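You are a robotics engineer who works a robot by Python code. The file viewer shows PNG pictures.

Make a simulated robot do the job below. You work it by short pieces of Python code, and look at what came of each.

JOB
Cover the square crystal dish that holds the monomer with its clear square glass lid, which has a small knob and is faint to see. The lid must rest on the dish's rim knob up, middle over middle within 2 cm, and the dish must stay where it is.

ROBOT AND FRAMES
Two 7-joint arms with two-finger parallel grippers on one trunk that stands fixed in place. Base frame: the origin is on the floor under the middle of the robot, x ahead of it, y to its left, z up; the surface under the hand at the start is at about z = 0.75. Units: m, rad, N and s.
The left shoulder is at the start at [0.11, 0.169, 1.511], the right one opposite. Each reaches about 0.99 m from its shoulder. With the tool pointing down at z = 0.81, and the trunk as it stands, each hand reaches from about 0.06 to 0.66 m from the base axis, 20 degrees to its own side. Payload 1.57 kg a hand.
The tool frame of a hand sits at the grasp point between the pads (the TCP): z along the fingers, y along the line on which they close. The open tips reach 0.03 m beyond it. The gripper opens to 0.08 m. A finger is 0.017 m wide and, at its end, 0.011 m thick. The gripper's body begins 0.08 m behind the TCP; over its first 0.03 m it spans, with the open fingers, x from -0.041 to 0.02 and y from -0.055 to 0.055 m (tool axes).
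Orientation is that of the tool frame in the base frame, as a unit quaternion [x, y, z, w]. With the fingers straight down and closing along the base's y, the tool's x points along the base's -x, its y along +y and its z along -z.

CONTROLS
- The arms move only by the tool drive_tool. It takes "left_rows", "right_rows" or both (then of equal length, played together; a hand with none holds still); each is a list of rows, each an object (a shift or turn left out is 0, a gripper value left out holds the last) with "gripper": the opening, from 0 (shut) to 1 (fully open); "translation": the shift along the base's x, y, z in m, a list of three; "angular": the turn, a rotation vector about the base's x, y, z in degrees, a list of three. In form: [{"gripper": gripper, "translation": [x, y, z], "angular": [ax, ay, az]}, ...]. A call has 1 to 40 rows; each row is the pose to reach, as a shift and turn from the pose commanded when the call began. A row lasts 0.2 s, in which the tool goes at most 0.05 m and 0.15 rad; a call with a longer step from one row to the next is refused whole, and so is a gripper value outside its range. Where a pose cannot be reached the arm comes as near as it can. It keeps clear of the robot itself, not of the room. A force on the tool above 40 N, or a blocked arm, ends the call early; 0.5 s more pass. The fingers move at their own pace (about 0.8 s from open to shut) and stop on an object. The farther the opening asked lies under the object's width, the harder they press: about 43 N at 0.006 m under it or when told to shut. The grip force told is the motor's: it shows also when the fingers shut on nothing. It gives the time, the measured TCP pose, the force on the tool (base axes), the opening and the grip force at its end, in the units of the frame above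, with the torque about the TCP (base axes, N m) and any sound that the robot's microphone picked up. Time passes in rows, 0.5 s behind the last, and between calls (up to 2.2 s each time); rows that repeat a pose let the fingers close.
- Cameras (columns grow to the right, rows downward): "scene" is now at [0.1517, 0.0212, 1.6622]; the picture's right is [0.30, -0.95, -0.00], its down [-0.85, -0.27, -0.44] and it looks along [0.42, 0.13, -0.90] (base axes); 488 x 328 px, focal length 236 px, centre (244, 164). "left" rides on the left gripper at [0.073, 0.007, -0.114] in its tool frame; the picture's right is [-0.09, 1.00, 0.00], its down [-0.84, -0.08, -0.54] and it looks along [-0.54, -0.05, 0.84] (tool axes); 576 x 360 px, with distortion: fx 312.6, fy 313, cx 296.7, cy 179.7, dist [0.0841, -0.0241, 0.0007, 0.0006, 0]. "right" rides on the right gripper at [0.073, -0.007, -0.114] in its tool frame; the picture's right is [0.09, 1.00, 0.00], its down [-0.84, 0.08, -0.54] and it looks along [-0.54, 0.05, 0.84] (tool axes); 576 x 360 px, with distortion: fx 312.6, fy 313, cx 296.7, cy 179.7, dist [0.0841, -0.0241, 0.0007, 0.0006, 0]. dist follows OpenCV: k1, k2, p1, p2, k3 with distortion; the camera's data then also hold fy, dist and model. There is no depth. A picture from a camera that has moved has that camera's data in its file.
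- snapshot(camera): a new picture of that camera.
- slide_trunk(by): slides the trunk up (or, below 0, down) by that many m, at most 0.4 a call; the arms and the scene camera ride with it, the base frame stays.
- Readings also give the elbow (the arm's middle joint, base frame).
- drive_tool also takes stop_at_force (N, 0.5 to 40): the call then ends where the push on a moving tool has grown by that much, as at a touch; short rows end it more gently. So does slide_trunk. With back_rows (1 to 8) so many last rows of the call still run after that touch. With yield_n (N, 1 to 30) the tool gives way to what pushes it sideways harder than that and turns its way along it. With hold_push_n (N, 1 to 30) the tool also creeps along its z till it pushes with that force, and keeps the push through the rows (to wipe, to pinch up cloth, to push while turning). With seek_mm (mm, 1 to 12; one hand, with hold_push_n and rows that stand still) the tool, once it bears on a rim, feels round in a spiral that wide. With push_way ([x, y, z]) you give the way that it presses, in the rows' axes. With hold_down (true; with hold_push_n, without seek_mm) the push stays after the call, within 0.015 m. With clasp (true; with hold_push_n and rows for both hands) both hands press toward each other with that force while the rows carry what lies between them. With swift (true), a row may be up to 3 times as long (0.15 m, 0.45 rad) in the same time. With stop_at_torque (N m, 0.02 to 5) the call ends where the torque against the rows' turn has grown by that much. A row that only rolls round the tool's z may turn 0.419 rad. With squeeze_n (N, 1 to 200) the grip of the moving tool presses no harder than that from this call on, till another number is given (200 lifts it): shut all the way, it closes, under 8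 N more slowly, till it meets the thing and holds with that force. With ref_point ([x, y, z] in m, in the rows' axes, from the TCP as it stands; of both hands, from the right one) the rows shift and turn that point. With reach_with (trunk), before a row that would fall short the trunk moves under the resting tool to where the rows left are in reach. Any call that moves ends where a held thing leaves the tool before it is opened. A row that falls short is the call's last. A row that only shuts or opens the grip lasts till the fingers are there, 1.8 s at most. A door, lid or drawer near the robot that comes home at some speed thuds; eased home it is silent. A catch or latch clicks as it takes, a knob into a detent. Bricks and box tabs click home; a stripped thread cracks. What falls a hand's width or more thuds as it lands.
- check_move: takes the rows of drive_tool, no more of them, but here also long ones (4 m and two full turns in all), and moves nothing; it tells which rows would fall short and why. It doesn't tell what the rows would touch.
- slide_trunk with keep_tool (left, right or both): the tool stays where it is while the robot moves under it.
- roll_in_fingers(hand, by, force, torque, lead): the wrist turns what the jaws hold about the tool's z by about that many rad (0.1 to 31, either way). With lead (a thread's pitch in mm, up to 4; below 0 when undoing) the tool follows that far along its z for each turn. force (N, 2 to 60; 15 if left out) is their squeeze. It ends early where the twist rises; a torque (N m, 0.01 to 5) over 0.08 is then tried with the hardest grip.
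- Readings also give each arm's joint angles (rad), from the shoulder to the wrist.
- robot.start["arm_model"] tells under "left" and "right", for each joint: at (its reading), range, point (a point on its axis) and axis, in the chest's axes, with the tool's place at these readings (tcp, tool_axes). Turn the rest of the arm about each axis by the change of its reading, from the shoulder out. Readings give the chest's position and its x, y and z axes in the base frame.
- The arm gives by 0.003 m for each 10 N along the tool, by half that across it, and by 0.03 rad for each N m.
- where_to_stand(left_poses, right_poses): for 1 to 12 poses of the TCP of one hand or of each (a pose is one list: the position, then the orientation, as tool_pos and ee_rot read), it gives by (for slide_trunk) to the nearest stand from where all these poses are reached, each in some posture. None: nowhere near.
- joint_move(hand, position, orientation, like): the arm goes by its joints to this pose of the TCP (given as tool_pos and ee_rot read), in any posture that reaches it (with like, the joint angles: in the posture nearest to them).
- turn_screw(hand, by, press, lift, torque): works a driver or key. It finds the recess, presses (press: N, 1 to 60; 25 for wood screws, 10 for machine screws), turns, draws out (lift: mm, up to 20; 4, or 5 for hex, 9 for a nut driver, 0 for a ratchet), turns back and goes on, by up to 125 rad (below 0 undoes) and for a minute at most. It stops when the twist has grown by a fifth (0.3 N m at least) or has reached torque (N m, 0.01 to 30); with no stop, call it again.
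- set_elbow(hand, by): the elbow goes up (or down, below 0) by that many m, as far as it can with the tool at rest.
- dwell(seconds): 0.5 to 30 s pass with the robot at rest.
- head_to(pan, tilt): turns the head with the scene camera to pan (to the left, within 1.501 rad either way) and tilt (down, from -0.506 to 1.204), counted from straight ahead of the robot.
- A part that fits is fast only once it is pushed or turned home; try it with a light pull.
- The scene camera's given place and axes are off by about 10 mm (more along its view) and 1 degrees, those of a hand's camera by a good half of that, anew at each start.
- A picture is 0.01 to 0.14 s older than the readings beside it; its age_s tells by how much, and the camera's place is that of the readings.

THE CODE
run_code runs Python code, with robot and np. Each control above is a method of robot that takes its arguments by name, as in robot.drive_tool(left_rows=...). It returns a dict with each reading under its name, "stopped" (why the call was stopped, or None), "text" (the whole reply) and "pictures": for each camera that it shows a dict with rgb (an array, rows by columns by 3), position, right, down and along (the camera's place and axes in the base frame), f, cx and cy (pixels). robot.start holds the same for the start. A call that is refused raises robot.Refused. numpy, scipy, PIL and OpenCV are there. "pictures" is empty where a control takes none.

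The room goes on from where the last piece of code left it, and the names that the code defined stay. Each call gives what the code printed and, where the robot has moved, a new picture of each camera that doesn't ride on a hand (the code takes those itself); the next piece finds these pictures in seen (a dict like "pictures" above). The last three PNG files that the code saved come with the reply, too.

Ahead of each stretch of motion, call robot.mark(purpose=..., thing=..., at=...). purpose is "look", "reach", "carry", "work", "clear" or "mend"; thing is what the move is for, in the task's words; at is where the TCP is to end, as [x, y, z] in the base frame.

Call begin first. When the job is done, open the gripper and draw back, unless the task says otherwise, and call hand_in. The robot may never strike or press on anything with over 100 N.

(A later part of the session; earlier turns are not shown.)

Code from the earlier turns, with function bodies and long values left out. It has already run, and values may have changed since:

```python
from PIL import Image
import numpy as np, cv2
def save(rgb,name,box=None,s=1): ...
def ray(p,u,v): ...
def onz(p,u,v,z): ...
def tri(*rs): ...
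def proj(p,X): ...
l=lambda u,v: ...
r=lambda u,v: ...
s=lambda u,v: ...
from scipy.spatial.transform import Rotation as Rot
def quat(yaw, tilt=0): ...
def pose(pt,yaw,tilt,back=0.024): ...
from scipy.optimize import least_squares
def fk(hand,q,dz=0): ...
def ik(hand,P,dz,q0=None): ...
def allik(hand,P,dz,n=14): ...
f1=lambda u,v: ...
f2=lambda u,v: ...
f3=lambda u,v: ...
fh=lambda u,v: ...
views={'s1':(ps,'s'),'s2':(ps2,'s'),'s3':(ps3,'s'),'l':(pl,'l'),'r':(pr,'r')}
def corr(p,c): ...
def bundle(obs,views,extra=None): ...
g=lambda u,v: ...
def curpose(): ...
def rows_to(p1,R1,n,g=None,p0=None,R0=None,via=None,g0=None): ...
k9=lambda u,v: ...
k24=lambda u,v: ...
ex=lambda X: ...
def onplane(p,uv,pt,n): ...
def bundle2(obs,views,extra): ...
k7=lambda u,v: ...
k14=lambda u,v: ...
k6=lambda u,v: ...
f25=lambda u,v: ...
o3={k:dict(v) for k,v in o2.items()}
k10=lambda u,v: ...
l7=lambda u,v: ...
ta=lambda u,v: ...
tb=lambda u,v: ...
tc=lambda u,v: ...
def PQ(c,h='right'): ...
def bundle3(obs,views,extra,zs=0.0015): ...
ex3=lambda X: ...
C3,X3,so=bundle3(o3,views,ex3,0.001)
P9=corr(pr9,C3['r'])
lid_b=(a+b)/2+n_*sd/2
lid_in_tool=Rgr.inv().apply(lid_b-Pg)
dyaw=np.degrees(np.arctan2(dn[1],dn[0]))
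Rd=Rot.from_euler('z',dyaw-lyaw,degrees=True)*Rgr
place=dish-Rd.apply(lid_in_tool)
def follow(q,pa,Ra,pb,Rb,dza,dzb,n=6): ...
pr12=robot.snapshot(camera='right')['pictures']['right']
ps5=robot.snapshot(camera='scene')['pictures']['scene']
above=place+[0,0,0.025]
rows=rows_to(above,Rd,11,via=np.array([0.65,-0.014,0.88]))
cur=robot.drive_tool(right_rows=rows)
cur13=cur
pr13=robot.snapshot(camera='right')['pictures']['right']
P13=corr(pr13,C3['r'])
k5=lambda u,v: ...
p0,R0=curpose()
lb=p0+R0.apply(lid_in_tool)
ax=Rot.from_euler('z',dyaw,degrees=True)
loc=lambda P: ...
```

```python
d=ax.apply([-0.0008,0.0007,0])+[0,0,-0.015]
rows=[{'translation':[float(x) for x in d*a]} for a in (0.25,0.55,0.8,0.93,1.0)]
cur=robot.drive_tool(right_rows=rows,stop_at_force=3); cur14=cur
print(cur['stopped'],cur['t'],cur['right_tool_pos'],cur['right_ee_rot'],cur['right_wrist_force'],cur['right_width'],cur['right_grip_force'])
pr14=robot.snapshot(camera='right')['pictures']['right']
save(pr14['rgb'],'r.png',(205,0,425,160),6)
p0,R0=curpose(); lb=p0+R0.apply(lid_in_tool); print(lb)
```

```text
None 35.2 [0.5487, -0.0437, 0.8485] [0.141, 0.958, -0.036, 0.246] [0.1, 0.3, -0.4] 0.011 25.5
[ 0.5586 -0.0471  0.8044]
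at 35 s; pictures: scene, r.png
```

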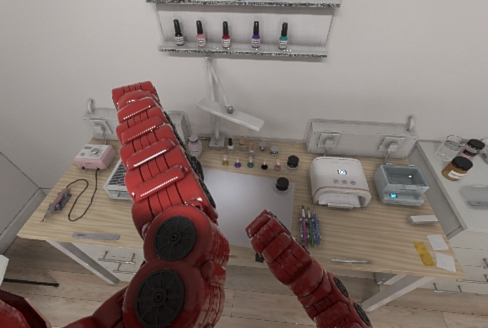

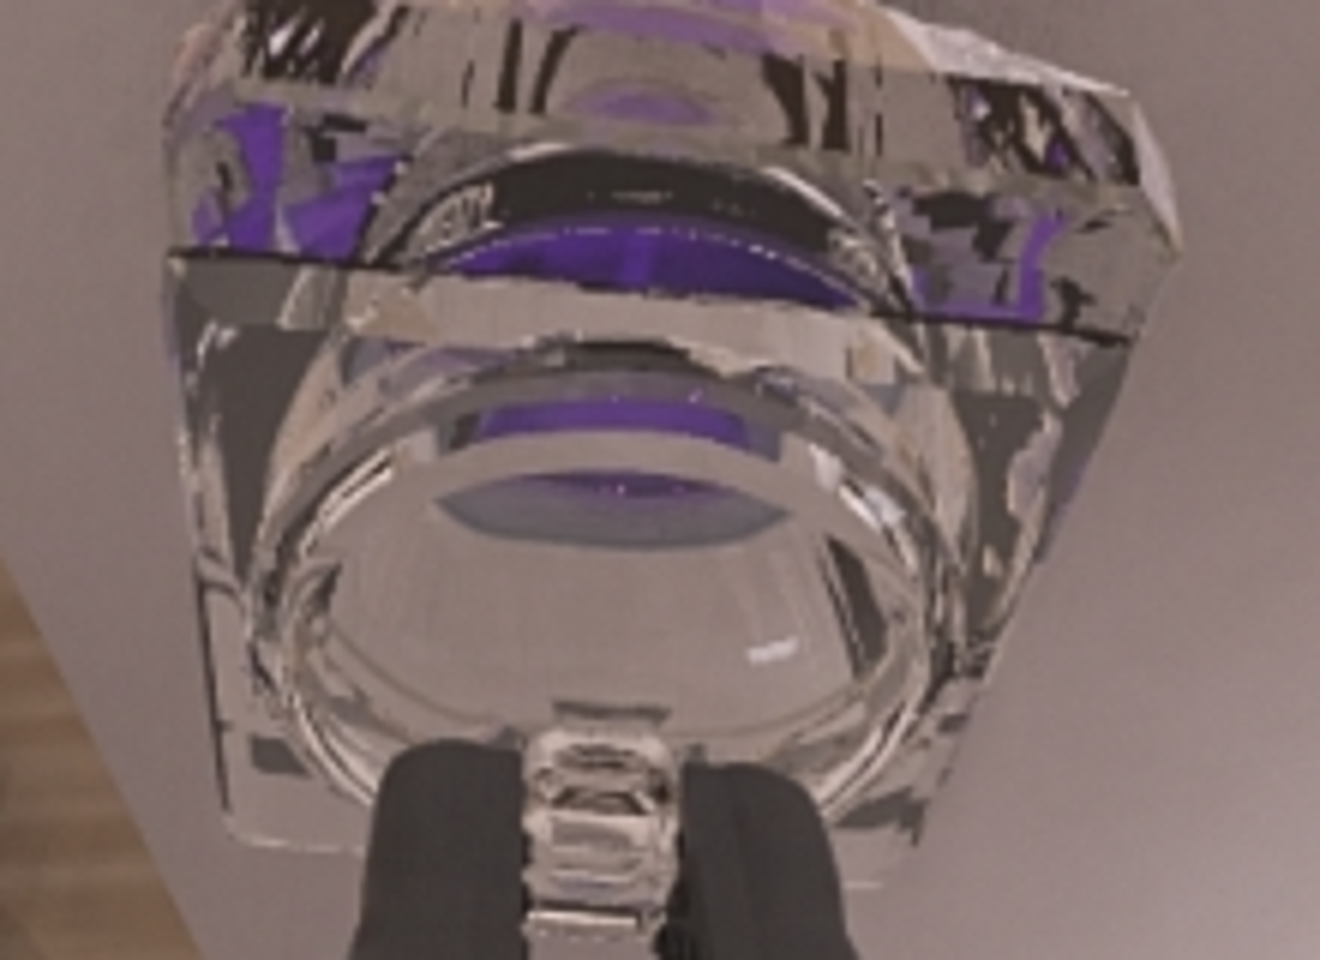

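```python
P14=corr(pr14,C3['r']); m6=lambda u,v:(205+u/6-.5,v/6-.5); m7=lambda u,v:(225+u/7-.5,v/7-.5)
for nm,a,b in (('cornerL',m7(1238,148),m6(1184,250)),('boreN',m7(610,121),m6(640,229)),('cL2',m7(1190,68),m6(1140,183))):
    Q,er=tri(ray(P13,*a),ray(P14,*b)); print(nm,Q,loc(Q),er)
for z in (0.788,0.791,0.794,0.797):
    print('z',z)
    for nm,uv in dict(nearL=(1184,250),nearR=(160,128),eL=(1110,205),eR=(255,98),sideL=(1135,335),sideR=(166,300),boreN=(640,229),boreR=(440,268),boreL=(860,303)).items():
        print('  ',nm,loc(onz(P14,*m6(*uv),z))[:2],end='')
    print()
print('lid corners',loc(onz(P14,*m6(168,251),lb[2])),loc(onz(P14,*m6(1134,342),lb[2])))
```

```text
cornerL [ 0.541  -0.0001  0.7885] [-30.1  40.1 -15.8] [np.float64(0.0004265529532626139), np.float64(0.00042655295326263085)]
boreN [ 0.5287 -0.04    0.7919] [-30.6  -1.7 -12.5] [np.float64(0.0011160846454072156), np.float64(0.0011160846454072344)]
cL2 [ 0.5349 -0.0036  0.7881] [-34.9  35.  -16.2] [np.float64(0.00038854483225003766), np.float64(0.000388544832250036)]
z 0.788
   nearL [-29.8  40.7]   nearR [-32.1 -35.9]   eL [-33.   33.9]   eR [-35.2 -28.8]   sideL [-22.   39.8]   sideR [-17.2 -37.2]   boreN [-27.8  -0.3]   boreR [-22.7 -15.4]   boreL [-23.   17.6]
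z 0.791
   nearL [-32.1  39.5]   nearR [-34.4 -35.3]   eL [-35.3  32.9]   eR [-37.4 -28.4]   sideL [-24.5  38.6]   sideR [-19.8 -36.6]   boreN [-30.1  -0.5]   boreR [-25.2 -15.3]   boreL [-25.4  17. ]
z 0.794
   nearL [-34.4  38.3]   nearR [-36.6 -34.6]   eL [-37.5  31.9]   eR [-39.6 -27.9]   sideL [-27.   37.5]   sideR [-22.4 -35.9]   boreN [-32.5  -0.7]   boreR [-27.7 -15.1]   boreL [-27.9  16.4]
z 0.797
   nearL [-36.7  37.1]   nearR [-38.8 -34. ]   eL [-39.7  30.9]   eR [-41.7 -27.4]   sideL [-29.5  36.3]   sideR [-25.  -35.2]   boreN [-34.8  -0.9]   boreR [-30.1 -14.9]   boreL [-30.4  15.8]
lid corners [-35.4 -32.9   0. ] [-35.   33.6   0. ]
at 35 s; pictures: none, as the robot has not moved
```

```python
# lid pose in the camera frame, from the picture at the grasp
B9=np.array([P9['right'],P9['down'],P9['along']]); lid_cam=B9@(lid_b-P9['position']); up_cam=B9@np.array([0,0,1.])
for nm,P,c,pts in (('13',P13,cur13,dict(cL=m7(1238,148),sL=k5(990,265),sR=k5(268,195),bN=m7(610,121),bR=k5(358,208),bL=k5(880,255))),
                   ('14',P14,cur14,dict(cL=m6(1184,250),cR=m6(160,128),sL=m6(1135,335),sR=m6(166,300),bN=m6(640,229),bR=m6(440,268),bL=m6(860,303)))):
    B=np.array([P['right'],P['down'],P['along']]); Lc=P['position']+B.T@lid_cam
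    pp,RR=PQ(c); print(nm,'lid by camera',Lc,'by tool',pp+RR.apply(lid_in_tool),'up',B.T@up_cam)
    for z in (0.788,0.791,0.794):
        Q={k:(ax.inv().apply(onz(P,*uv,z)-Lc)*1000)[:2] for k,uv in pts.items()}
        A_=np.array([[2*Q[k][0],2*Q[k][1],1] for k in ('bN','bR','bL')]); so_=np.linalg.solve(A_,[Q[k]@Q[k] for k in ('bN','bR','bL')])
        print('  ',z,{k:v.round(1).tolist() for k,v in Q.items()},'bore',so_[:2].round(1),np.sqrt(so_[2]+so_[:2]@so_[:2]).round(1))
```

```text
13 lid by camera [ 0.5561 -0.0484  0.8188] by tool [ 0.5587 -0.0472  0.8181] up [0.0006 0.0008 1.    ]
   0.788 {'cL': [-27.5, 41.9], 'sL': [-9.6, 41.4], 'sR': [-10.3, -34.3], 'bN': [-25.7, -0.5], 'bR': [-9.8, -25.1], 'bL': [-9.7, 29.7]} bore [5.6 2.3] 31.4
   0.791 {'cL': [-29.6, 40.8], 'sL': [-12.0, 40.4], 'sR': [-12.7, -33.8], 'bN': [-27.8, -0.7], 'bR': [-12.3, -24.7], 'bL': [-12.2, 28.9]} bore [2.8 2.1] 30.7
   0.794 {'cL': [-31.7, 39.7], 'sL': [-14.5, 39.3], 'sR': [-15.2, -33.2], 'bN': [-29.9, -0.9], 'bR': [-14.7, -24.4], 'bL': [-14.6, 28.1]} bore [0.  1.9] 30.1
14 lid by camera [ 0.5569 -0.0464  0.8043] by tool [ 0.5586 -0.0471  0.8044] up [-0.0002 -0.001   1.0001]
   0.788 {'cL': [-28.0, 40.5], 'cR': [-30.3, -36.1], 'sL': [-20.2, 39.6], 'sR': [-15.4, -37.4], 'bN': [-26.0, -0.4], 'bR': [-20.9, -15.6], 'bL': [-21.1, 17.5]} bore [3.9 1.2] 29.9
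   0.791 {'cL': [-30.3, 39.4], 'cR': [-32.5, -35.4], 'sL': [-22.7, 38.5], 'sR': [-18.0, -36.7], 'bN': [-28.3, -0.6], 'bR': [-23.4, -15.4], 'bL': [-23.6, 16.9]} bore [0.8 0.9] 29.2
   0.794 {'cL': [-32.6, 38.2], 'cR': [-34.8, -34.7], 'sL': [-25.2, 37.3], 'sR': [-20.6, -36.0], 'bN': [-30.7, -0.8], 'bR': [-25.8, -15.2], 'bL': [-26.1, 16.3]} bore [-2.2  0.7] 28.5
at 35 s; pictures: none, as the robot has not moved
```

```python
dxy=ax.apply([0.0022,0.0012,0])
rows=[]
for i,dz in enumerate([-0.002,-0.004]+list(-0.0055-0.0011*np.arange(14))):
    a=min(1,(i+1)/2); rows.append({'translation':[float(dxy[0]*a),float(dxy[1]*a),float(dz)]})
cur=robot.drive_tool(right_rows=rows,stop_at_force=3); cur15=cur
print(cur['text'])
pr15=robot.snapshot(camera='right')['pictures']['right']
save(pr15['rgb'],'r.png',(205,0,425,160),6)
p0,R0=curpose(); lb=p0+R0.apply(lid_in_tool); print(lb)
```

```text
t: 36.6
left_tool_pos: [0.6404, 0.3121, 1.0116]
left_ee_rot: [0.002, 1.0, 0.0, -0.001]
left_wrist_force: [-0.1, -0.2, 0.1]
left_wrist_torque: [0.01, 0.02, 0.03]
left_width: 0.0797
left_grip_force: 0.1
left_joint angles: [-0.616, 0.611, 0.592, -0.021, -0.239, -0.529, -0.56]
left_elbow: [0.4751, 0.211, 1.3005]
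right_tool_pos: [0.5502, -0.0427, 0.8445]
right_ee_rot: [0.141, 0.958, -0.035, 0.247]
right_wrist_force: [-1.1, -1.5, 1.2]
right_wrist_torque: [-0.01, -0.04, -0.02]
right_width: 0.011
right_grip_force: 25.2
right_joint angles: [-0.642, 0.042, 0.335, 0.522, 0.274, -0.63, 1.08]
right_elbow: [0.3076, -0.1505, 1.0149]
right joints allow a turn about the tool's z of: [2.793, -4.363]
trunk travel left (down, up): [-0.728, 0.162]
chest position: [0.004, -0.0004, 1.3284]
chest axes: [[1.0, 0.0, -0.0027], [0.0, 1.0, -0.0003], [0.0027, 0.0003, 1.0]]
head pan, tilt: [0.099, 0.82]
stopped in row 5 (right hand): the force on the tool changed by as much as was asked; the commanded pose now lies on the row's line, as far along as the tool got
[ 0.5602 -0.046   0.8004]
at 37 s; pictures: scene, r.png
```

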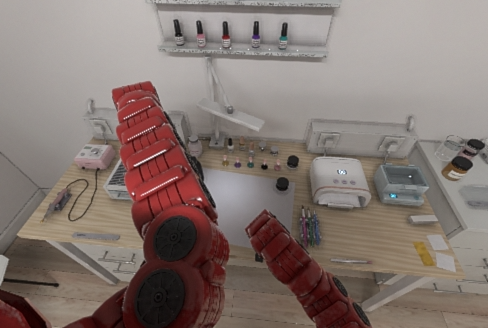

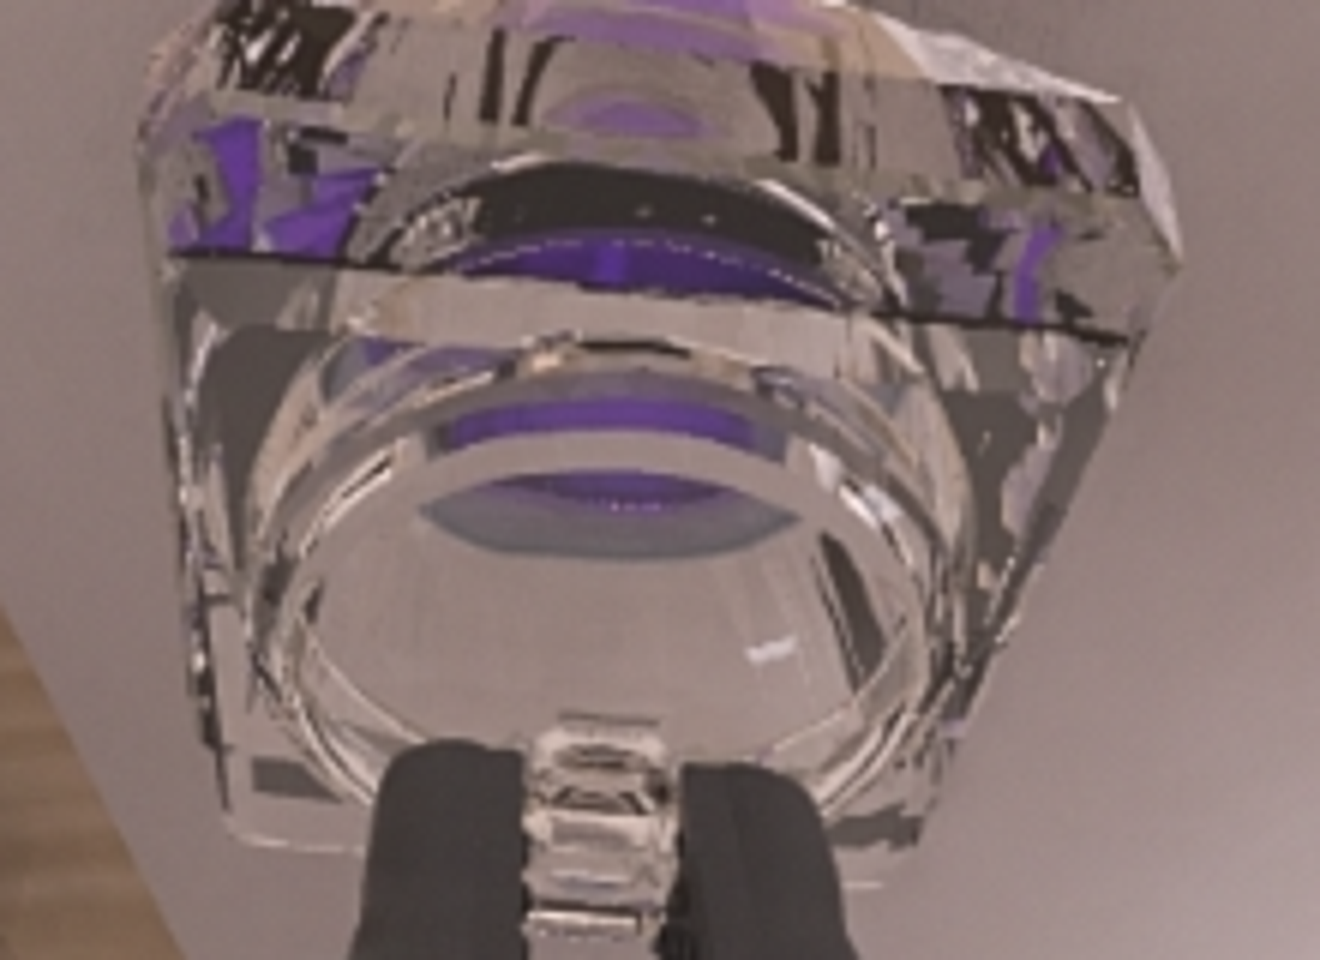

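```python
P15=corr(pr15,C3['r'])
save(pr15['rgb'],'r.png',(255,15,375,75),11)
def rel(P,pts,hs):
    B=np.array([P['right'],P['down'],P['along']]); Lc=P['position']+B.T@lid_cam; print('lid',Lc)
    for h_ in hs:
        z=Lc[2]-h_
        Q={k:(ax.inv().apply(onz(P,*uv,z)-Lc)*1000)[:2] for k,uv in pts.items()}
        ks=[k for k in Q if k[0]=='b']
        A_=np.array([[2*Q[k][0],2*Q[k][1],1] for k in ks]); so_=np.linalg.lstsq(A_,[Q[k]@Q[k] for k in ks],rcond=None)[0]
        print('  ',h_,round(z,4),{k:v.round(1).tolist() for k,v in Q.items()},'bore',so_[:2].round(1),np.sqrt(so_[2]+so_[:2]@so_[:2]).round(1))
rel(P15,dict(cL=m6(1185,265),cR=m6(137,145),eL=m6(1110,220),eR=m6(235,108),sL=m6(1140,335),sR=m6(152,300),bN=m6(630,238),bR=m6(470,263),bL=m6(820,297)),(0,0.003,0.005,0.007,0.009))
rel(P13,dict(cL=m7(1238,148),sL=k5(990,265),sR=k5(268,195),bN=m7(610,121),bR=k5(358,208),bL=k5(880,255),b1=m7(400,167),b2=m7(830,187)),(0.018,0.021,0.023,0.025,0.027))
for a,b in ((m7(1238,148),m6(1185,265)),(m7(1190,68),m6(1140,197))):
    print(tri(ray(P13,*a),ray(P15,*b)))
```

```text
lid [ 0.56   -0.0448  0.8001]
   0 0.8001 {'cL': [-39.3, 34.6], 'cR': [-41.2, -34.0], 'eL': [-42.2, 28.7], 'eR': [-44.5, -27.6], 'sL': [-33.7, 33.7], 'sR': [-29.5, -34.6], 'bN': [-38.0, -2.1], 'bR': [-35.0, -12.6], 'bL': [-34.7, 11.3]} bore [-14.   -0.9] 24.0
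   0.003 0.7971 {'cL': [-37.0, 35.8], 'cR': [-38.9, -34.7], 'eL': [-39.9, 29.7], 'eR': [-42.3, -28.1], 'sL': [-31.2, 34.9], 'sR': [-26.9, -35.3], 'bN': [-35.6, -1.9], 'bR': [-32.5, -12.7], 'bL': [-32.3, 11.9]} bore [-10.9  -0.6] 24.7
   0.005 0.7951 {'cL': [-35.4, 36.6], 'cR': [-37.4, -35.2], 'eL': [-38.4, 30.4], 'eR': [-40.8, -28.4], 'sL': [-29.5, 35.7], 'sR': [-25.1, -35.8], 'bN': [-34.0, -1.8], 'bR': [-30.9, -12.8], 'bL': [-30.6, 12.2]} bore [-8.9 -0.5] 25.2
   0.007 0.7931 {'cL': [-33.9, 37.4], 'cR': [-35.9, -35.7], 'eL': [-36.9, 31.1], 'eR': [-39.3, -28.8], 'sL': [-27.9, 36.4], 'sR': [-23.4, -36.2], 'bN': [-32.5, -1.6], 'bR': [-29.2, -12.9], 'bL': [-29.0, 12.6]} bore [-6.9 -0.3] 25.6
   0.009 0.7911 {'cL': [-32.3, 38.2], 'cR': [-34.4, -36.1], 'eL': [-35.4, 31.8], 'eR': [-37.9, -29.1], 'sL': [-26.2, 37.2], 'sR': [-21.6, -36.7], 'bN': [-30.9, -1.5], 'bR': [-27.6, -12.9], 'bL': [-27.3, 13.0]} bore [-4.9 -0.2] 26.0
lid [ 0.5561 -0.0484  0.8188]
   0.018 0.8008 {'cL': [-36.4, 37.3], 'sL': [-20.0, 36.9], 'sR': [-20.7, -31.9], 'bN': [-34.7, -1.2], 'bR': [-20.3, -23.5], 'bL': [-20.2, 26.3], 'b1': [-30.3, -14.1], 'b2': [-31.7, 13.1]} bore [-5.9  1.2] 28.7
   0.021 0.7978 {'cL': [-34.3, 38.4], 'sL': [-17.6, 37.9], 'sR': [-18.3, -32.5], 'bN': [-32.6, -1.1], 'bR': [-17.8, -23.9], 'bL': [-17.8, 27.1], 'b1': [-28.1, -14.2], 'b2': [-29.5, 13.6]} bore [-3.1  1.4] 29.4
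   0.023 0.7958 {'cL': [-32.9, 39.1], 'sL': [-16.0, 38.6], 'sR': [-16.6, -32.9], 'bN': [-31.2, -1.0], 'bR': [-16.2, -24.1], 'bL': [-16.1, 27.6], 'b1': [-26.7, -14.3], 'b2': [-28.0, 13.9]} bore [-1.3  1.6] 29.8
   0.025 0.7938 {'cL': [-31.5, 39.8], 'sL': [-14.3, 39.4], 'sR': [-15.0, -33.2], 'bN': [-29.8, -0.9], 'bR': [-14.6, -24.4], 'bL': [-14.5, 28.2], 'b1': [-25.2, -14.4], 'b2': [-26.6, 14.3]} bore [0.6 1.7] 30.3
   0.027 0.7918 {'cL': [-30.2, 40.5], 'sL': [-12.7, 40.1], 'sR': [-13.4, -33.6], 'bN': [-28.4, -0.7], 'bR': [-12.9, -24.6], 'bL': [-12.9, 28.7], 'b1': [-23.7, -14.5], 'b2': [-25.1, 14.6]} bore [2.4 1.9] 30.7
(array([ 0.5323, -0.0014,  0.7999]), [np.float64(0.0009101000649834805), np.float64(0.0009101000649834524)])
(array([ 0.5263, -0.0046,  0.8001]), [np.float64(0.0008996888280894287), np.float64(0.0008996888280894408)])
at 37 s; pictures: r.png
```

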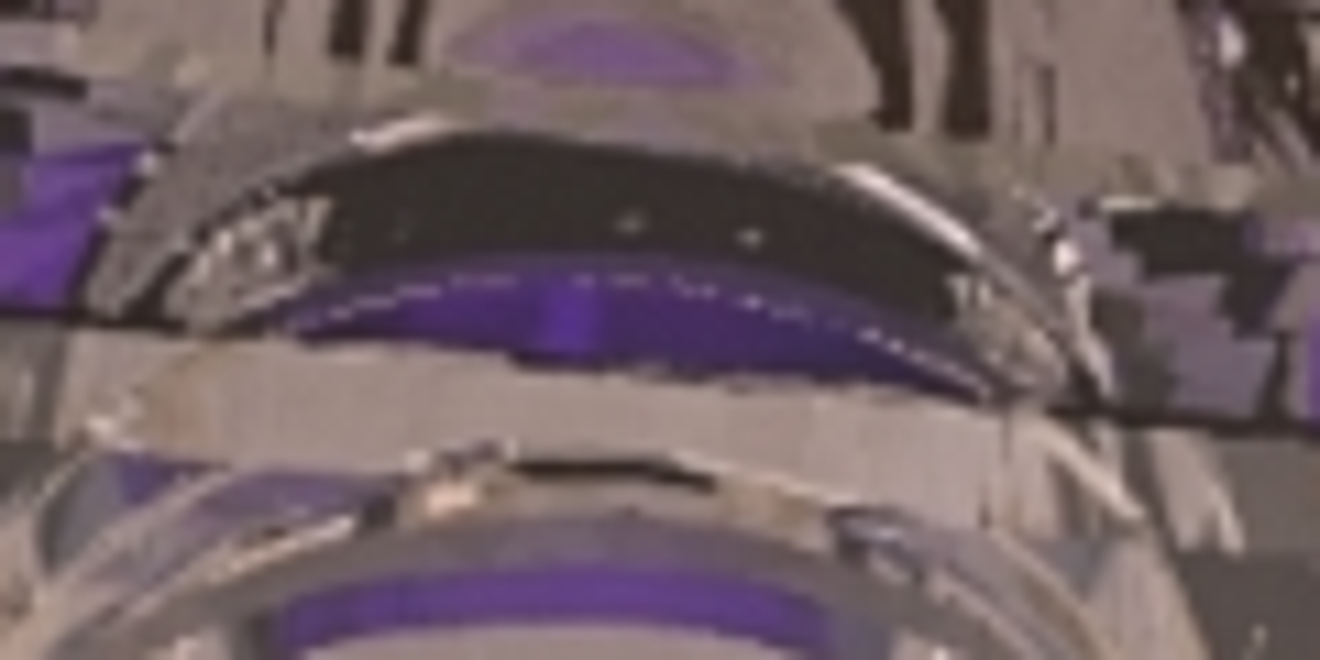

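```python
dxy=ax.apply([-0.0041,-0.0003,0])
robot.mark(purpose="carry",thing="glass lid, centred on the crystal dish",at=[float(x) for x in p0+dxy+[0,0,-0.005]])
rows=[{'translation':[float(dxy[0]*a),float(dxy[1]*a),z]} for a,z in ((0.1,0.0015),(0.6,0.002),(1,0.0015))]
cur=robot.drive_tool(right_rows=rows); cur16=cur
print(cur['stopped'],cur['t'],cur['right_tool_pos'],cur['right_ee_rot'],cur['right_wrist_force'],cur['right_width'],cur['right_grip_force'])
pr16=robot.snapshot(camera='right')['pictures']['right']
save(pr16['rgb'],'r.png',(205,0,425,160),6)
```

```text
None 37.6 [0.5493, -0.0411, 0.8462] [0.141, 0.958, -0.036, 0.247] [-0.3, 0.4, -0.1] 0.011 25.9
at 38 s; pictures: scene, r.png
```

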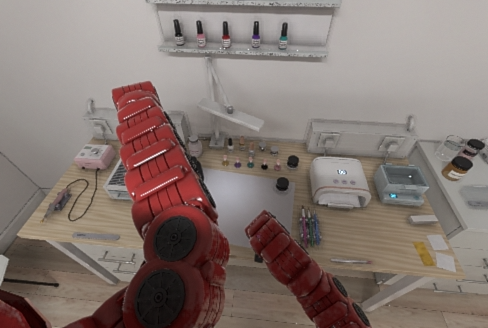

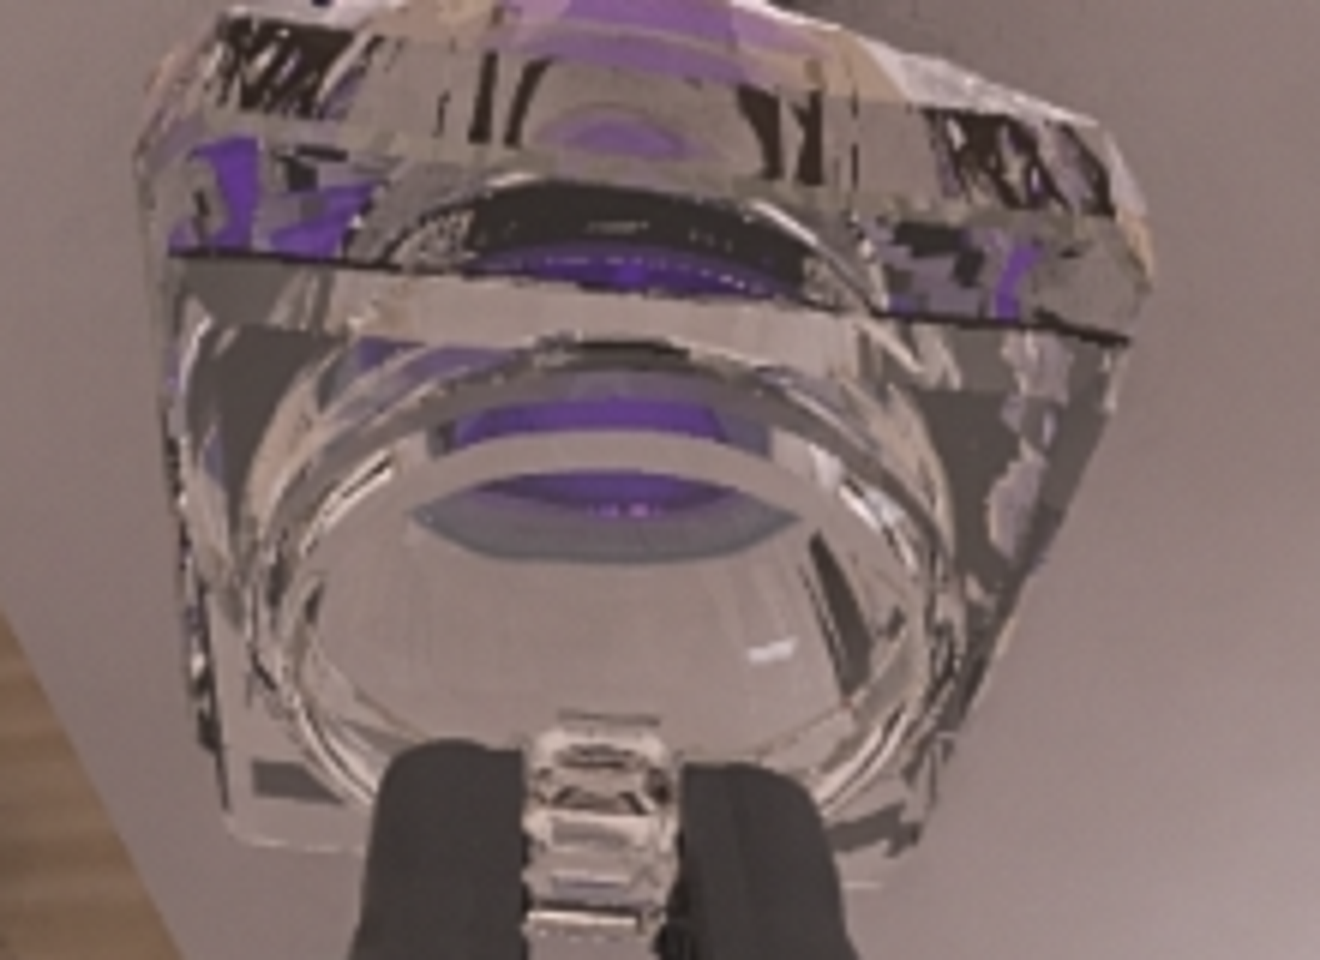

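```python
P16=corr(pr16,C3['r'])
rel(P16,dict(cL=m6(1157,283),cR=m6(133,168),sL=m6(1122,375),sR=m6(148,300),bN=m6(625,257),bR=m6(510,271),bL=m6(770,293)),(0.005,0.006,0.007,0.008))
```

```text
lid [ 0.5566 -0.0448  0.8006]
   0.005 0.7956 {'cL': [-33.9, 35.3], 'cR': [-35.5, -35.8], 'sL': [-26.0, 35.6], 'sR': [-24.9, -36.1], 'bN': [-32.4, -2.0], 'bR': [-30.4, -10.0], 'bL': [-30.6, 8.6]} bore [-9.7 -0.5] 22.8
   0.006 0.7946 {'cL': [-33.1, 35.6], 'cR': [-34.7, -36.0], 'sL': [-25.1, 36.0], 'sR': [-24.1, -36.3], 'bN': [-31.6, -1.9], 'bR': [-29.6, -10.0], 'bL': [-29.7, 8.8]} bore [-8.7 -0.4] 23.0
   0.007 0.7936 {'cL': [-32.3, 36.0], 'cR': [-34.0, -36.3], 'sL': [-24.3, 36.4], 'sR': [-23.2, -36.6], 'bN': [-30.8, -1.8], 'bR': [-28.8, -10.0], 'bL': [-28.9, 8.9]} bore [-7.7 -0.4] 23.2
   0.008 0.7926 {'cL': [-31.5, 36.4], 'cR': [-33.2, -36.5], 'sL': [-23.4, 36.8], 'sR': [-22.3, -36.8], 'bN': [-30.0, -1.8], 'bR': [-28.0, -10.0], 'bL': [-28.1, 9.1]} bore [-6.7 -0.3] 23.4
at 38 s; pictures: none, as the robot has not moved
```

```python
dxy=ax.apply([-0.0012,-0.0003,0])
rows=[{'translation':[float(dxy[0]),float(dxy[1]),float(z)]} for z in -0.001*np.arange(13)]
cur=robot.drive_tool(right_rows=rows,stop_at_force=3); cur17=cur
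print(cur['stopped'],cur['t'],cur['right_tool_pos'],cur['right_ee_rot'],cur['right_wrist_force'],cur['right_wrist_torque'],cur['right_width'],cur['right_grip_force'])
pr17=robot.snapshot(camera='right')['pictures']['right']
save(pr17['rgb'],'r.png',(205,0,425,160),6); print(pr17['position'],pr16['position'],pr15['position'])
```

```text
stopped in row 7 (right hand): the force on the tool changed by as much as was asked; the commanded pose now lies on the row's line, as far along as the tool got 39.4 [0.5469, -0.0416, 0.8446] [0.141, 0.958, -0.036, 0.247] [0.7, -1.4, 3.1] [0.03, 0.0, 0.01] 0.011 25.9
[ 0.4291 -0.0138  0.9099] [ 0.4321 -0.0139  0.9098] [ 0.4351 -0.014   0.9089]
at 39 s; pictures: scene, r.png
```

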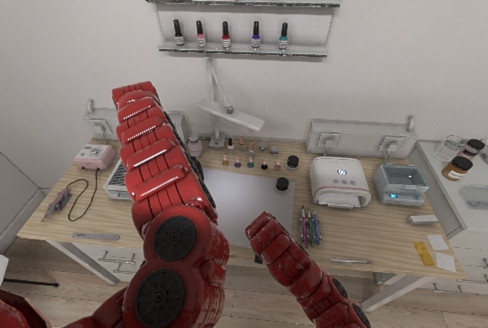

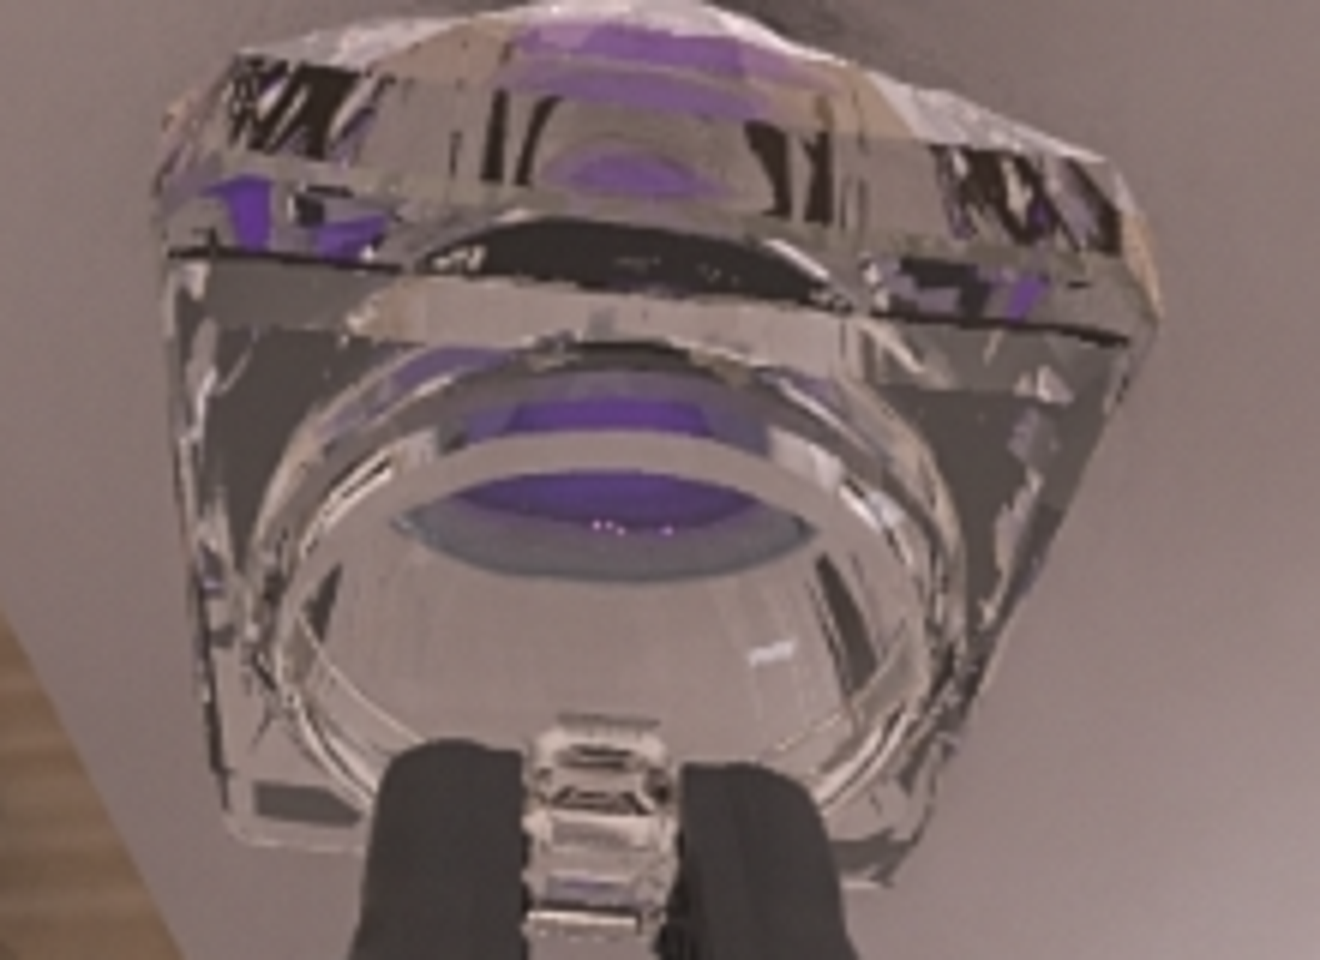

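```python
P17=corr(pr17,C3['r'])
rel(P17,dict(cL=m6(1163,320),cR=m6(152,203),sL=m6(1112,420),sR=m6(160,330),eL=m6(1095,277),eR=m6(250,165),bN=m6(625,257),bR=m6(510,271),bL=m6(770,293)),(0,0.003,0.005,0.007))
ims=[pr13,pr14,pr15,pr16,pr17]; G=[cv2.cvtColor(np.ascontiguousarray(p['rgb']).astype(np.uint8),cv2.COLOR_RGB2GRAY) for p in ims]
mask=np.full(G[0].shape,255,np.uint8); mask[315:]=0
cv2.fillPoly(mask,[np.array([[215,0],[430,0],[385,150],[440,330],[195,330],[225,160]])],0)
pts=cv2.goodFeaturesToTrack(G[1],300,0.01,6,mask=mask)
tr=[];ok=np.ones(len(pts),bool)
for g_ in G:
    q,s_,_=cv2.calcOpticalFlowPyrLK(G[1],g_,pts,None,winSize=(15,15),maxLevel=3)
    b_,s2,_=cv2.calcOpticalFlowPyrLK(g_,G[1],q,None,winSize=(15,15),maxLevel=3)
    ok&=(s_[:,0]==1)&(np.linalg.norm(b_-pts,axis=2)[:,0]<0.3); tr.append(q[:,0])
tr=np.array(tr)[:,ok]; print(tr.shape)
W=Image.new('RGB',(1200,1000))
for i,p_ in enumerate(ims):
    W.paste(Image.fromarray(p_['rgb'].astype(np.uint8)).crop((360,0,410,65)).resize((240*1,312),Image.BICUBIC),(240*i,0))
W=Image.new('RGB',(1500,1200))
for i,p_ in enumerate(ims):
    W.paste(Image.fromarray(p_['rgb'].astype(np.uint8)).crop((380,0,410,60)).resize((300,600),Image.BICUBIC),(300*i,0))
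    W.paste(Image.fromarray(p_['rgb'].astype(np.uint8)).crop((222,0,252,60)).resize((300,600),Image.BICUBIC),(300*i,600))
W.save('w.png')
```

```text
lid [ 0.5537 -0.0444  0.8007]
   0 0.8007 {'cL': [-35.0, 34.8], 'cR': [-37.0, -33.7], 'sL': [-26.3, 34.3], 'sR': [-26.9, -34.4], 'eL': [-37.9, 29.1], 'eR': [-40.5, -27.0], 'bN': [-36.4, -2.3], 'bR': [-34.5, -9.9], 'bL': [-34.6, 7.9]} bore [-14.7  -0.9] 21.8
   0.003 0.7977 {'cL': [-32.5, 36.0], 'cR': [-34.6, -34.4], 'sL': [-23.6, 35.5], 'sR': [-24.2, -35.1], 'eL': [-35.5, 30.2], 'eR': [-38.2, -27.5], 'bN': [-34.0, -2.1], 'bR': [-32.1, -9.9], 'bL': [-32.2, 8.3]} bore [-11.7  -0.7] 22.4
   0.005 0.7957 {'cL': [-30.9, 36.8], 'cR': [-33.0, -34.8], 'sL': [-21.8, 36.3], 'sR': [-22.4, -35.5], 'eL': [-33.9, 30.9], 'eR': [-36.7, -27.8], 'bN': [-32.4, -2.0], 'bR': [-30.4, -10.0], 'bL': [-30.5, 8.6]} bore [-9.7 -0.5] 22.8
   0.007 0.7937 {'cL': [-29.3, 37.6], 'cR': [-31.4, -35.3], 'sL': [-20.0, 37.1], 'sR': [-20.6, -36.0], 'eL': [-32.4, 31.6], 'eR': [-35.2, -28.2], 'bN': [-30.8, -1.8], 'bR': [-28.8, -10.0], 'bL': [-28.9, 8.9]} bore [-7.7 -0.4] 23.2
(5, 159, 2)
at 39 s; pictures: w.png
```

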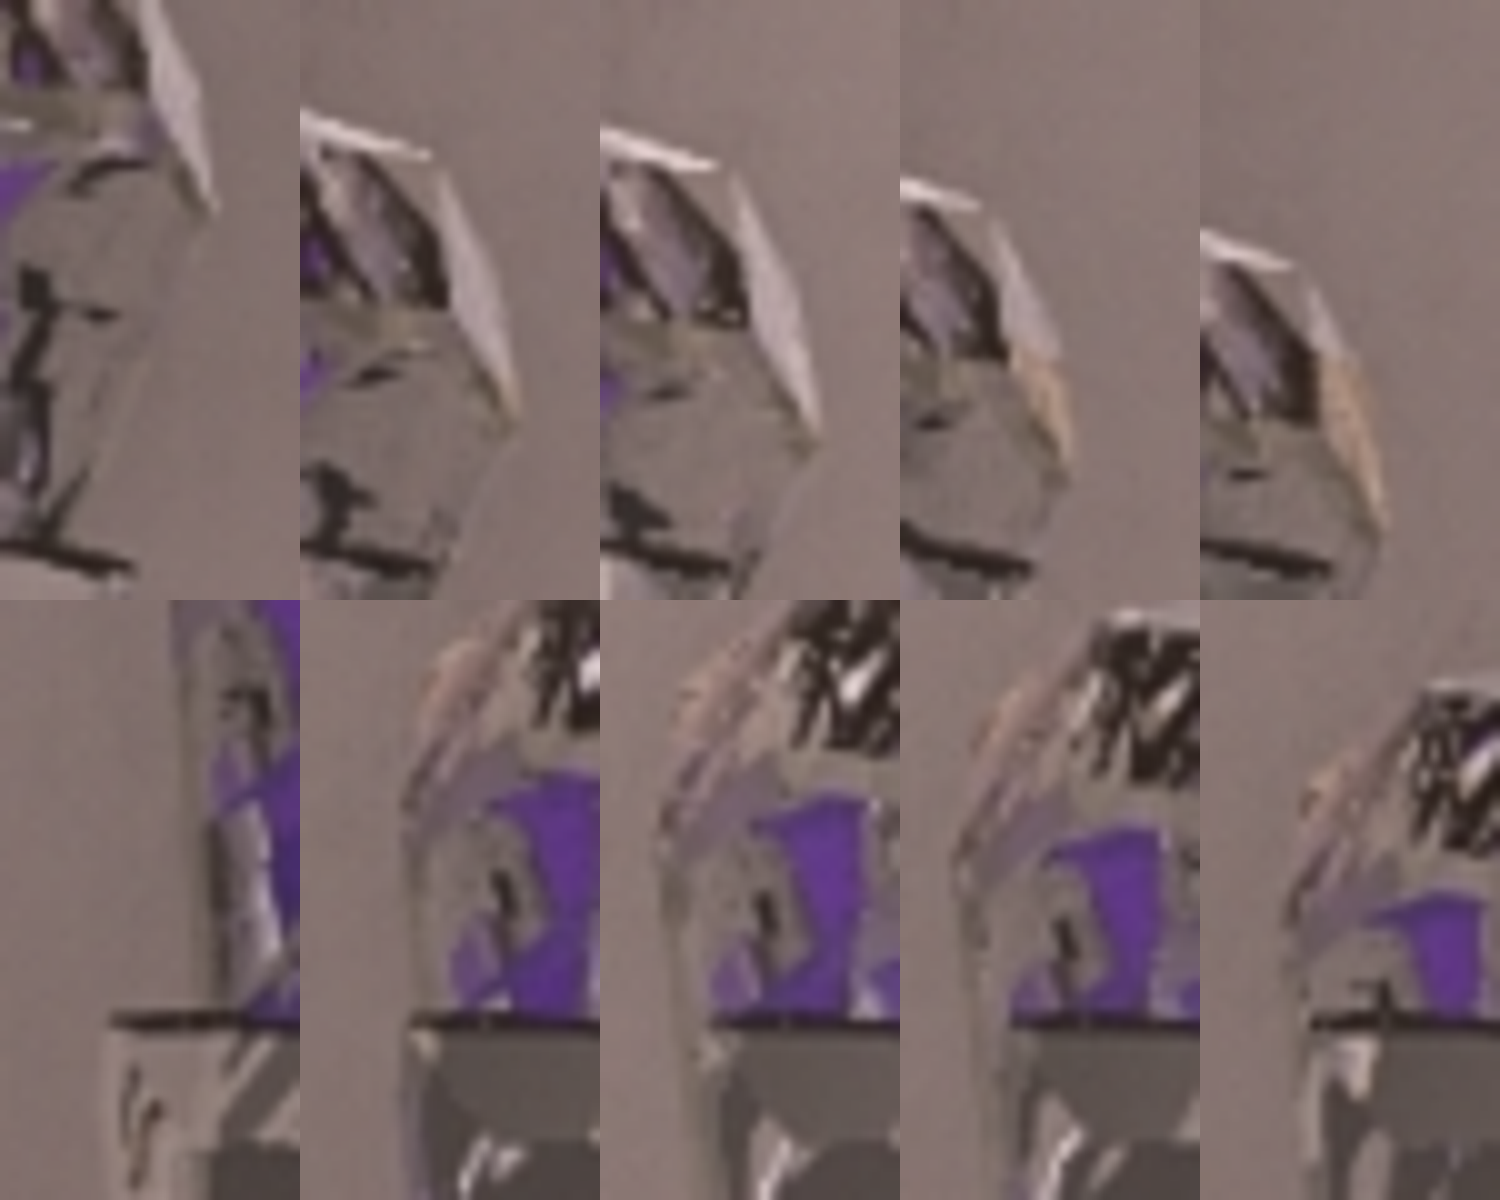

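```python
Ps=[corr(p_,C3['r']) for p_ in ims]
N=tr.shape[1]
K=np.array([[312.6,0,296.7],[0,313.,179.7],[0,0,1]]); D_=np.array(pr13['dist'])
und=lambda uv:cv2.undistortPoints(np.asarray(uv,float).reshape(-1,1,2),K,D_)[:,0]
U=np.array([und(t) for t in tr])
d0=np.array([ray(Ps[1],*uv)[1] for uv in tr[1]]); o0=Ps[1]['position']
rho_t=np.clip(d0[:,2]/(0.7515-o0[2]),0.5,None)   # inverse range if on the table
uv1=tr[1]
brush=cv2.fillPoly(np.zeros((360,576),np.uint8),[np.array([[15,45],[60,10],[160,42],[218,175],[165,178],[30,95]])],1)
ontable=(uv1[:,1]<165)&(brush[uv1[:,1].astype(int),uv1[:,0].astype(int)]==0)
print(ontable.sum())
known={'gold':fh(1018,440),'purple':fh(924,440)}
def cams(x):
    out=[]
    for i,P in enumerate(Ps):
        c=np.zeros(6) if i==1 else x[6*(i-(i>1)):6*(i-(i>1))+6]
        out.append(corr(P,c))
    return out
def f(x):
    Cs=cams(x); rho=x[24:]; Xw=o0+d0/rho[:,None]; res=[np.ravel(x[:24].reshape(4,6)/np.array([.004]*3+[.0012]*3))]
    for i,P in enumerate(Cs):
        if i==1: continue
        c=(Xw-P['position'])@np.array([P['right'],P['down'],P['along']]).T
        res.append(np.ravel((c[:,:2]/c[:,2:]-U[i])*312.6/0.15))
    res.append((rho-rho_t)/rho_t/np.where(ontable,0.005,np.where(brush[uv1[:,1].astype(int),uv1[:,0].astype(int)]==1,0.15,0.6)))
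    return np.concatenate(res)
so=least_squares(f,np.r_[np.zeros(24),rho_t],loss='soft_l1',x_scale=np.r_[np.full(24,.001),np.full(N,.1)],max_nfev=60)
Cs=cams(so.x); print(so.cost,np.median(np.abs(so.fun)))
for P,Q in zip(Cs,Ps):
    B=np.array([P['right'],P['down'],P['along']]); print(P['position'],Q['position'],'lid',P['position']+B.T@lid_cam,'up',B.T@up_cam)
w=lambda i,u,v:(380+(u-300*i)/10-.5,v/10-.5)
feat={'tip':[(215,215),(518,418),(820,440),(1075,475),(1388,535)],'mid':[(148,92),(450,310),(750,330),(1010,360),(1320,425)],
      'low':[None,(432,158),(722,168),(982,208),(1296,268)]}
for k,v in feat.items():
    print(k,tri(*[ray(Cs[i],*w(i,*uv)) for i,uv in enumerate(v) if uv]))
```

```text
8
877.5323526459663 0.6670987189473553
[ 0.4351 -0.0207  0.9284] [ 0.4354 -0.0214  0.9274] lid [ 0.5561 -0.0477  0.82  ] up [-0.0011  0.0021  1.    ]
[ 0.436  -0.0199  0.9128] [ 0.436  -0.0199  0.9128] lid [ 0.5569 -0.0464  0.8043] up [-0.0002 -0.001   1.0001]
[ 0.4382 -0.0189  0.9086] [ 0.4389 -0.0183  0.9084] lid [ 0.5593 -0.0454  0.8002] up [-0.0019 -0.0017  1.    ]
[ 0.4356 -0.0176  0.9103] [ 0.4359 -0.0182  0.9093] lid [ 0.5565 -0.044   0.8017] up [ 0.0001 -0.0018  1.    ]
[ 0.4332 -0.0181  0.9092] [ 0.4329 -0.0181  0.9094] lid [ 0.5541 -0.0446  0.8007] up [-0.0007 -0.0028  1.0001]
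tip (array([0.5465, 0.0013, 0.7825]), [np.float64(0.0003088943609066744), np.float64(0.00038831714252916713), np.float64(0.0003285694795088247), np.float64(4.719195326689461e-05), np.float64(0.000317835721245698)])
mid (array([ 0.5376, -0.0025,  0.7852]), [np.float64(0.0004028345367594722), np.float64(0.0002982844484991839), np.float64(0.0003170953742212554), np.float64(0.00027927899019881616), np.float64(0.00021819865553011604)])
low (array([ 0.538 , -0.0026,  0.7743]), [np.float64(0.00011105531372778023), np.float64(7.39287178387073e-05), np.float64(0.00010649071395002363), np.float64(0.00010633055130513209)])
at 39 s; pictures: none, as the robot has not moved
```

```python
from scipy.ndimage import map_coordinates, gaussian_filter
tm=np.zeros((360,576),np.uint8)
for poly in ([[95,3],[200,3],[238,70],[236,135],[225,135],[195,95],[150,40]],[[3,95],[35,105],[120,160],[100,168],[3,178]],[[385,196],[570,196],[570,212],[385,212]],[[215,150],[250,145],[245,200],[222,185]],[[3,3],[40,3],[15,35],[3,40]]):
    cv2.fillPoly(tm,[np.array(poly)],1)
vis=pr14['rgb'].astype(np.uint8).copy(); vis[tm==1,1]=np.minimum(255,vis[tm==1,1].astype(int)+50); save(vis,'m.png',s=2)
vv,uu=np.nonzero(tm); uvm=np.c_[uu,vv].astype(float)
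n=und(uvm); Bm=np.array([Ps[1]['right'],Ps[1]['down'],Ps[1]['along']]); dd=np.c_[n,np.ones(len(n))]@Bm
Xt=o0+dd*((0.7522-o0[2])/dd[:,2])[:,None]
def feat_img(p_):
    a=np.log(p_['rgb'].astype(float)+5); a=a[...,0]*1.0+a[...,1]*0.5-a[...,2]*0.5
    return gaussian_filter(a,0.9)-gaussian_filter(a,4)
F=[feat_img(p_) for p_ in ims]; ref=F[1][vv,uu]
def pj(P,Xw):
    c=(Xw-P['position'])@np.array([P['right'],P['down'],P['along']]).T
    return cv2.projectPoints(c,np.zeros(3),np.zeros(3),K,D_)[0][:,0]
far=(uv1[:,1]>200)&(uv1[:,0]>385)
Cs2=[]
for i in range(5):
    if i==1: Cs2.append(Ps[1]); continue
    val=None
    def g_(c):
        P=corr(Cs[i],c); q=pj(P,Xt)
        r_=(map_coordinates(F[i],[q[:,1],q[:,0]],order=1,mode='nearest')-ref)*val/0.01
        # epipolar terms from tracked features
        di=np.c_[U[i],np.ones(N)]@np.array([P['right'],P['down'],P['along']]); di/=np.linalg.norm(di,axis=1)[:,None]
        t=P['position']-o0; nn=np.cross(t,d0); nn/=np.linalg.norm(nn,axis=1)[:,None]
        return np.r_[r_*0.4,(nn*di).sum(1)*312/0.15]
    q=pj(Cs[i],Xt); val=((q[:,0]>3)&(q[:,1]>3)&(q[:,0]<572)).astype(float)
    s_=least_squares(g_,np.zeros(6),loss='soft_l1',x_scale=.001,diff_step=None,max_nfev=80)
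    P=corr(Cs[i],s_.x); Cs2.append(P); B=np.array([P['right'],P['down'],P['along']])
    print(i,s_.x,P['position'],'lid',P['position']+B.T@lid_cam,np.sqrt(np.mean(g_(np.zeros(6))**2)),np.sqrt(np.mean(s_.fun**2)))
for k,v in feat.items():
    print(k,tri(*[ray(Cs2[i],*w(i,*uv)) for i,uv in enumerate(v) if uv]))
```

```text
0 [ 0.0094 -0.0065 -0.001   0.0033  0.0019 -0.0007] [ 0.4361 -0.0174  0.9302] lid [ 0.5558 -0.0453  0.8207] 0.9700878339668347 0.8482755619037838
2 [-0.0005  0.0002  0.0001 -0.0001 -0.0001  0.0002] [ 0.4383 -0.019   0.9084] lid [ 0.5595 -0.0455  0.8001] 0.4656482764985215 0.4648377594830815
3 [-0.0002 -0.0004  0.      0.0002  0.      0.    ] [ 0.4357 -0.0174  0.9103] lid [ 0.5566 -0.0439  0.8018] 0.5369722891818268 0.5343630841400459
4 [-0.0012  0.0004  0.0001 -0.0003 -0.      0.0004] [ 0.4335 -0.0185  0.909 ] lid [ 0.5545 -0.0449  0.8006] 0.47715570038967176 0.4652624244821134
tip (array([0.548 , 0.002 , 0.7809]), [np.float64(0.0017287008718608146), np.float64(0.0007600332999278216), np.float64(0.00022148263335495117), np.float64(0.00029753735854451765), np.float64(0.0007535990851280633)])
mid (array([ 0.539 , -0.0019,  0.7837]), [np.float64(0.0016477680991051906), np.float64(0.0007131931883340606), np.float64(0.00028245936144881607), np.float64(0.00020716282911019924), np.float64(0.0006570530815776498)])
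low (array([ 0.5333, -0.0034,  0.7807]), [np.float64(3.9815605143088075e-05), np.float64(9.798559401281672e-06), np.float64(0.000200062867624814), np.float64(0.0001691657237953464)])
at 39 s; pictures: m.png
```

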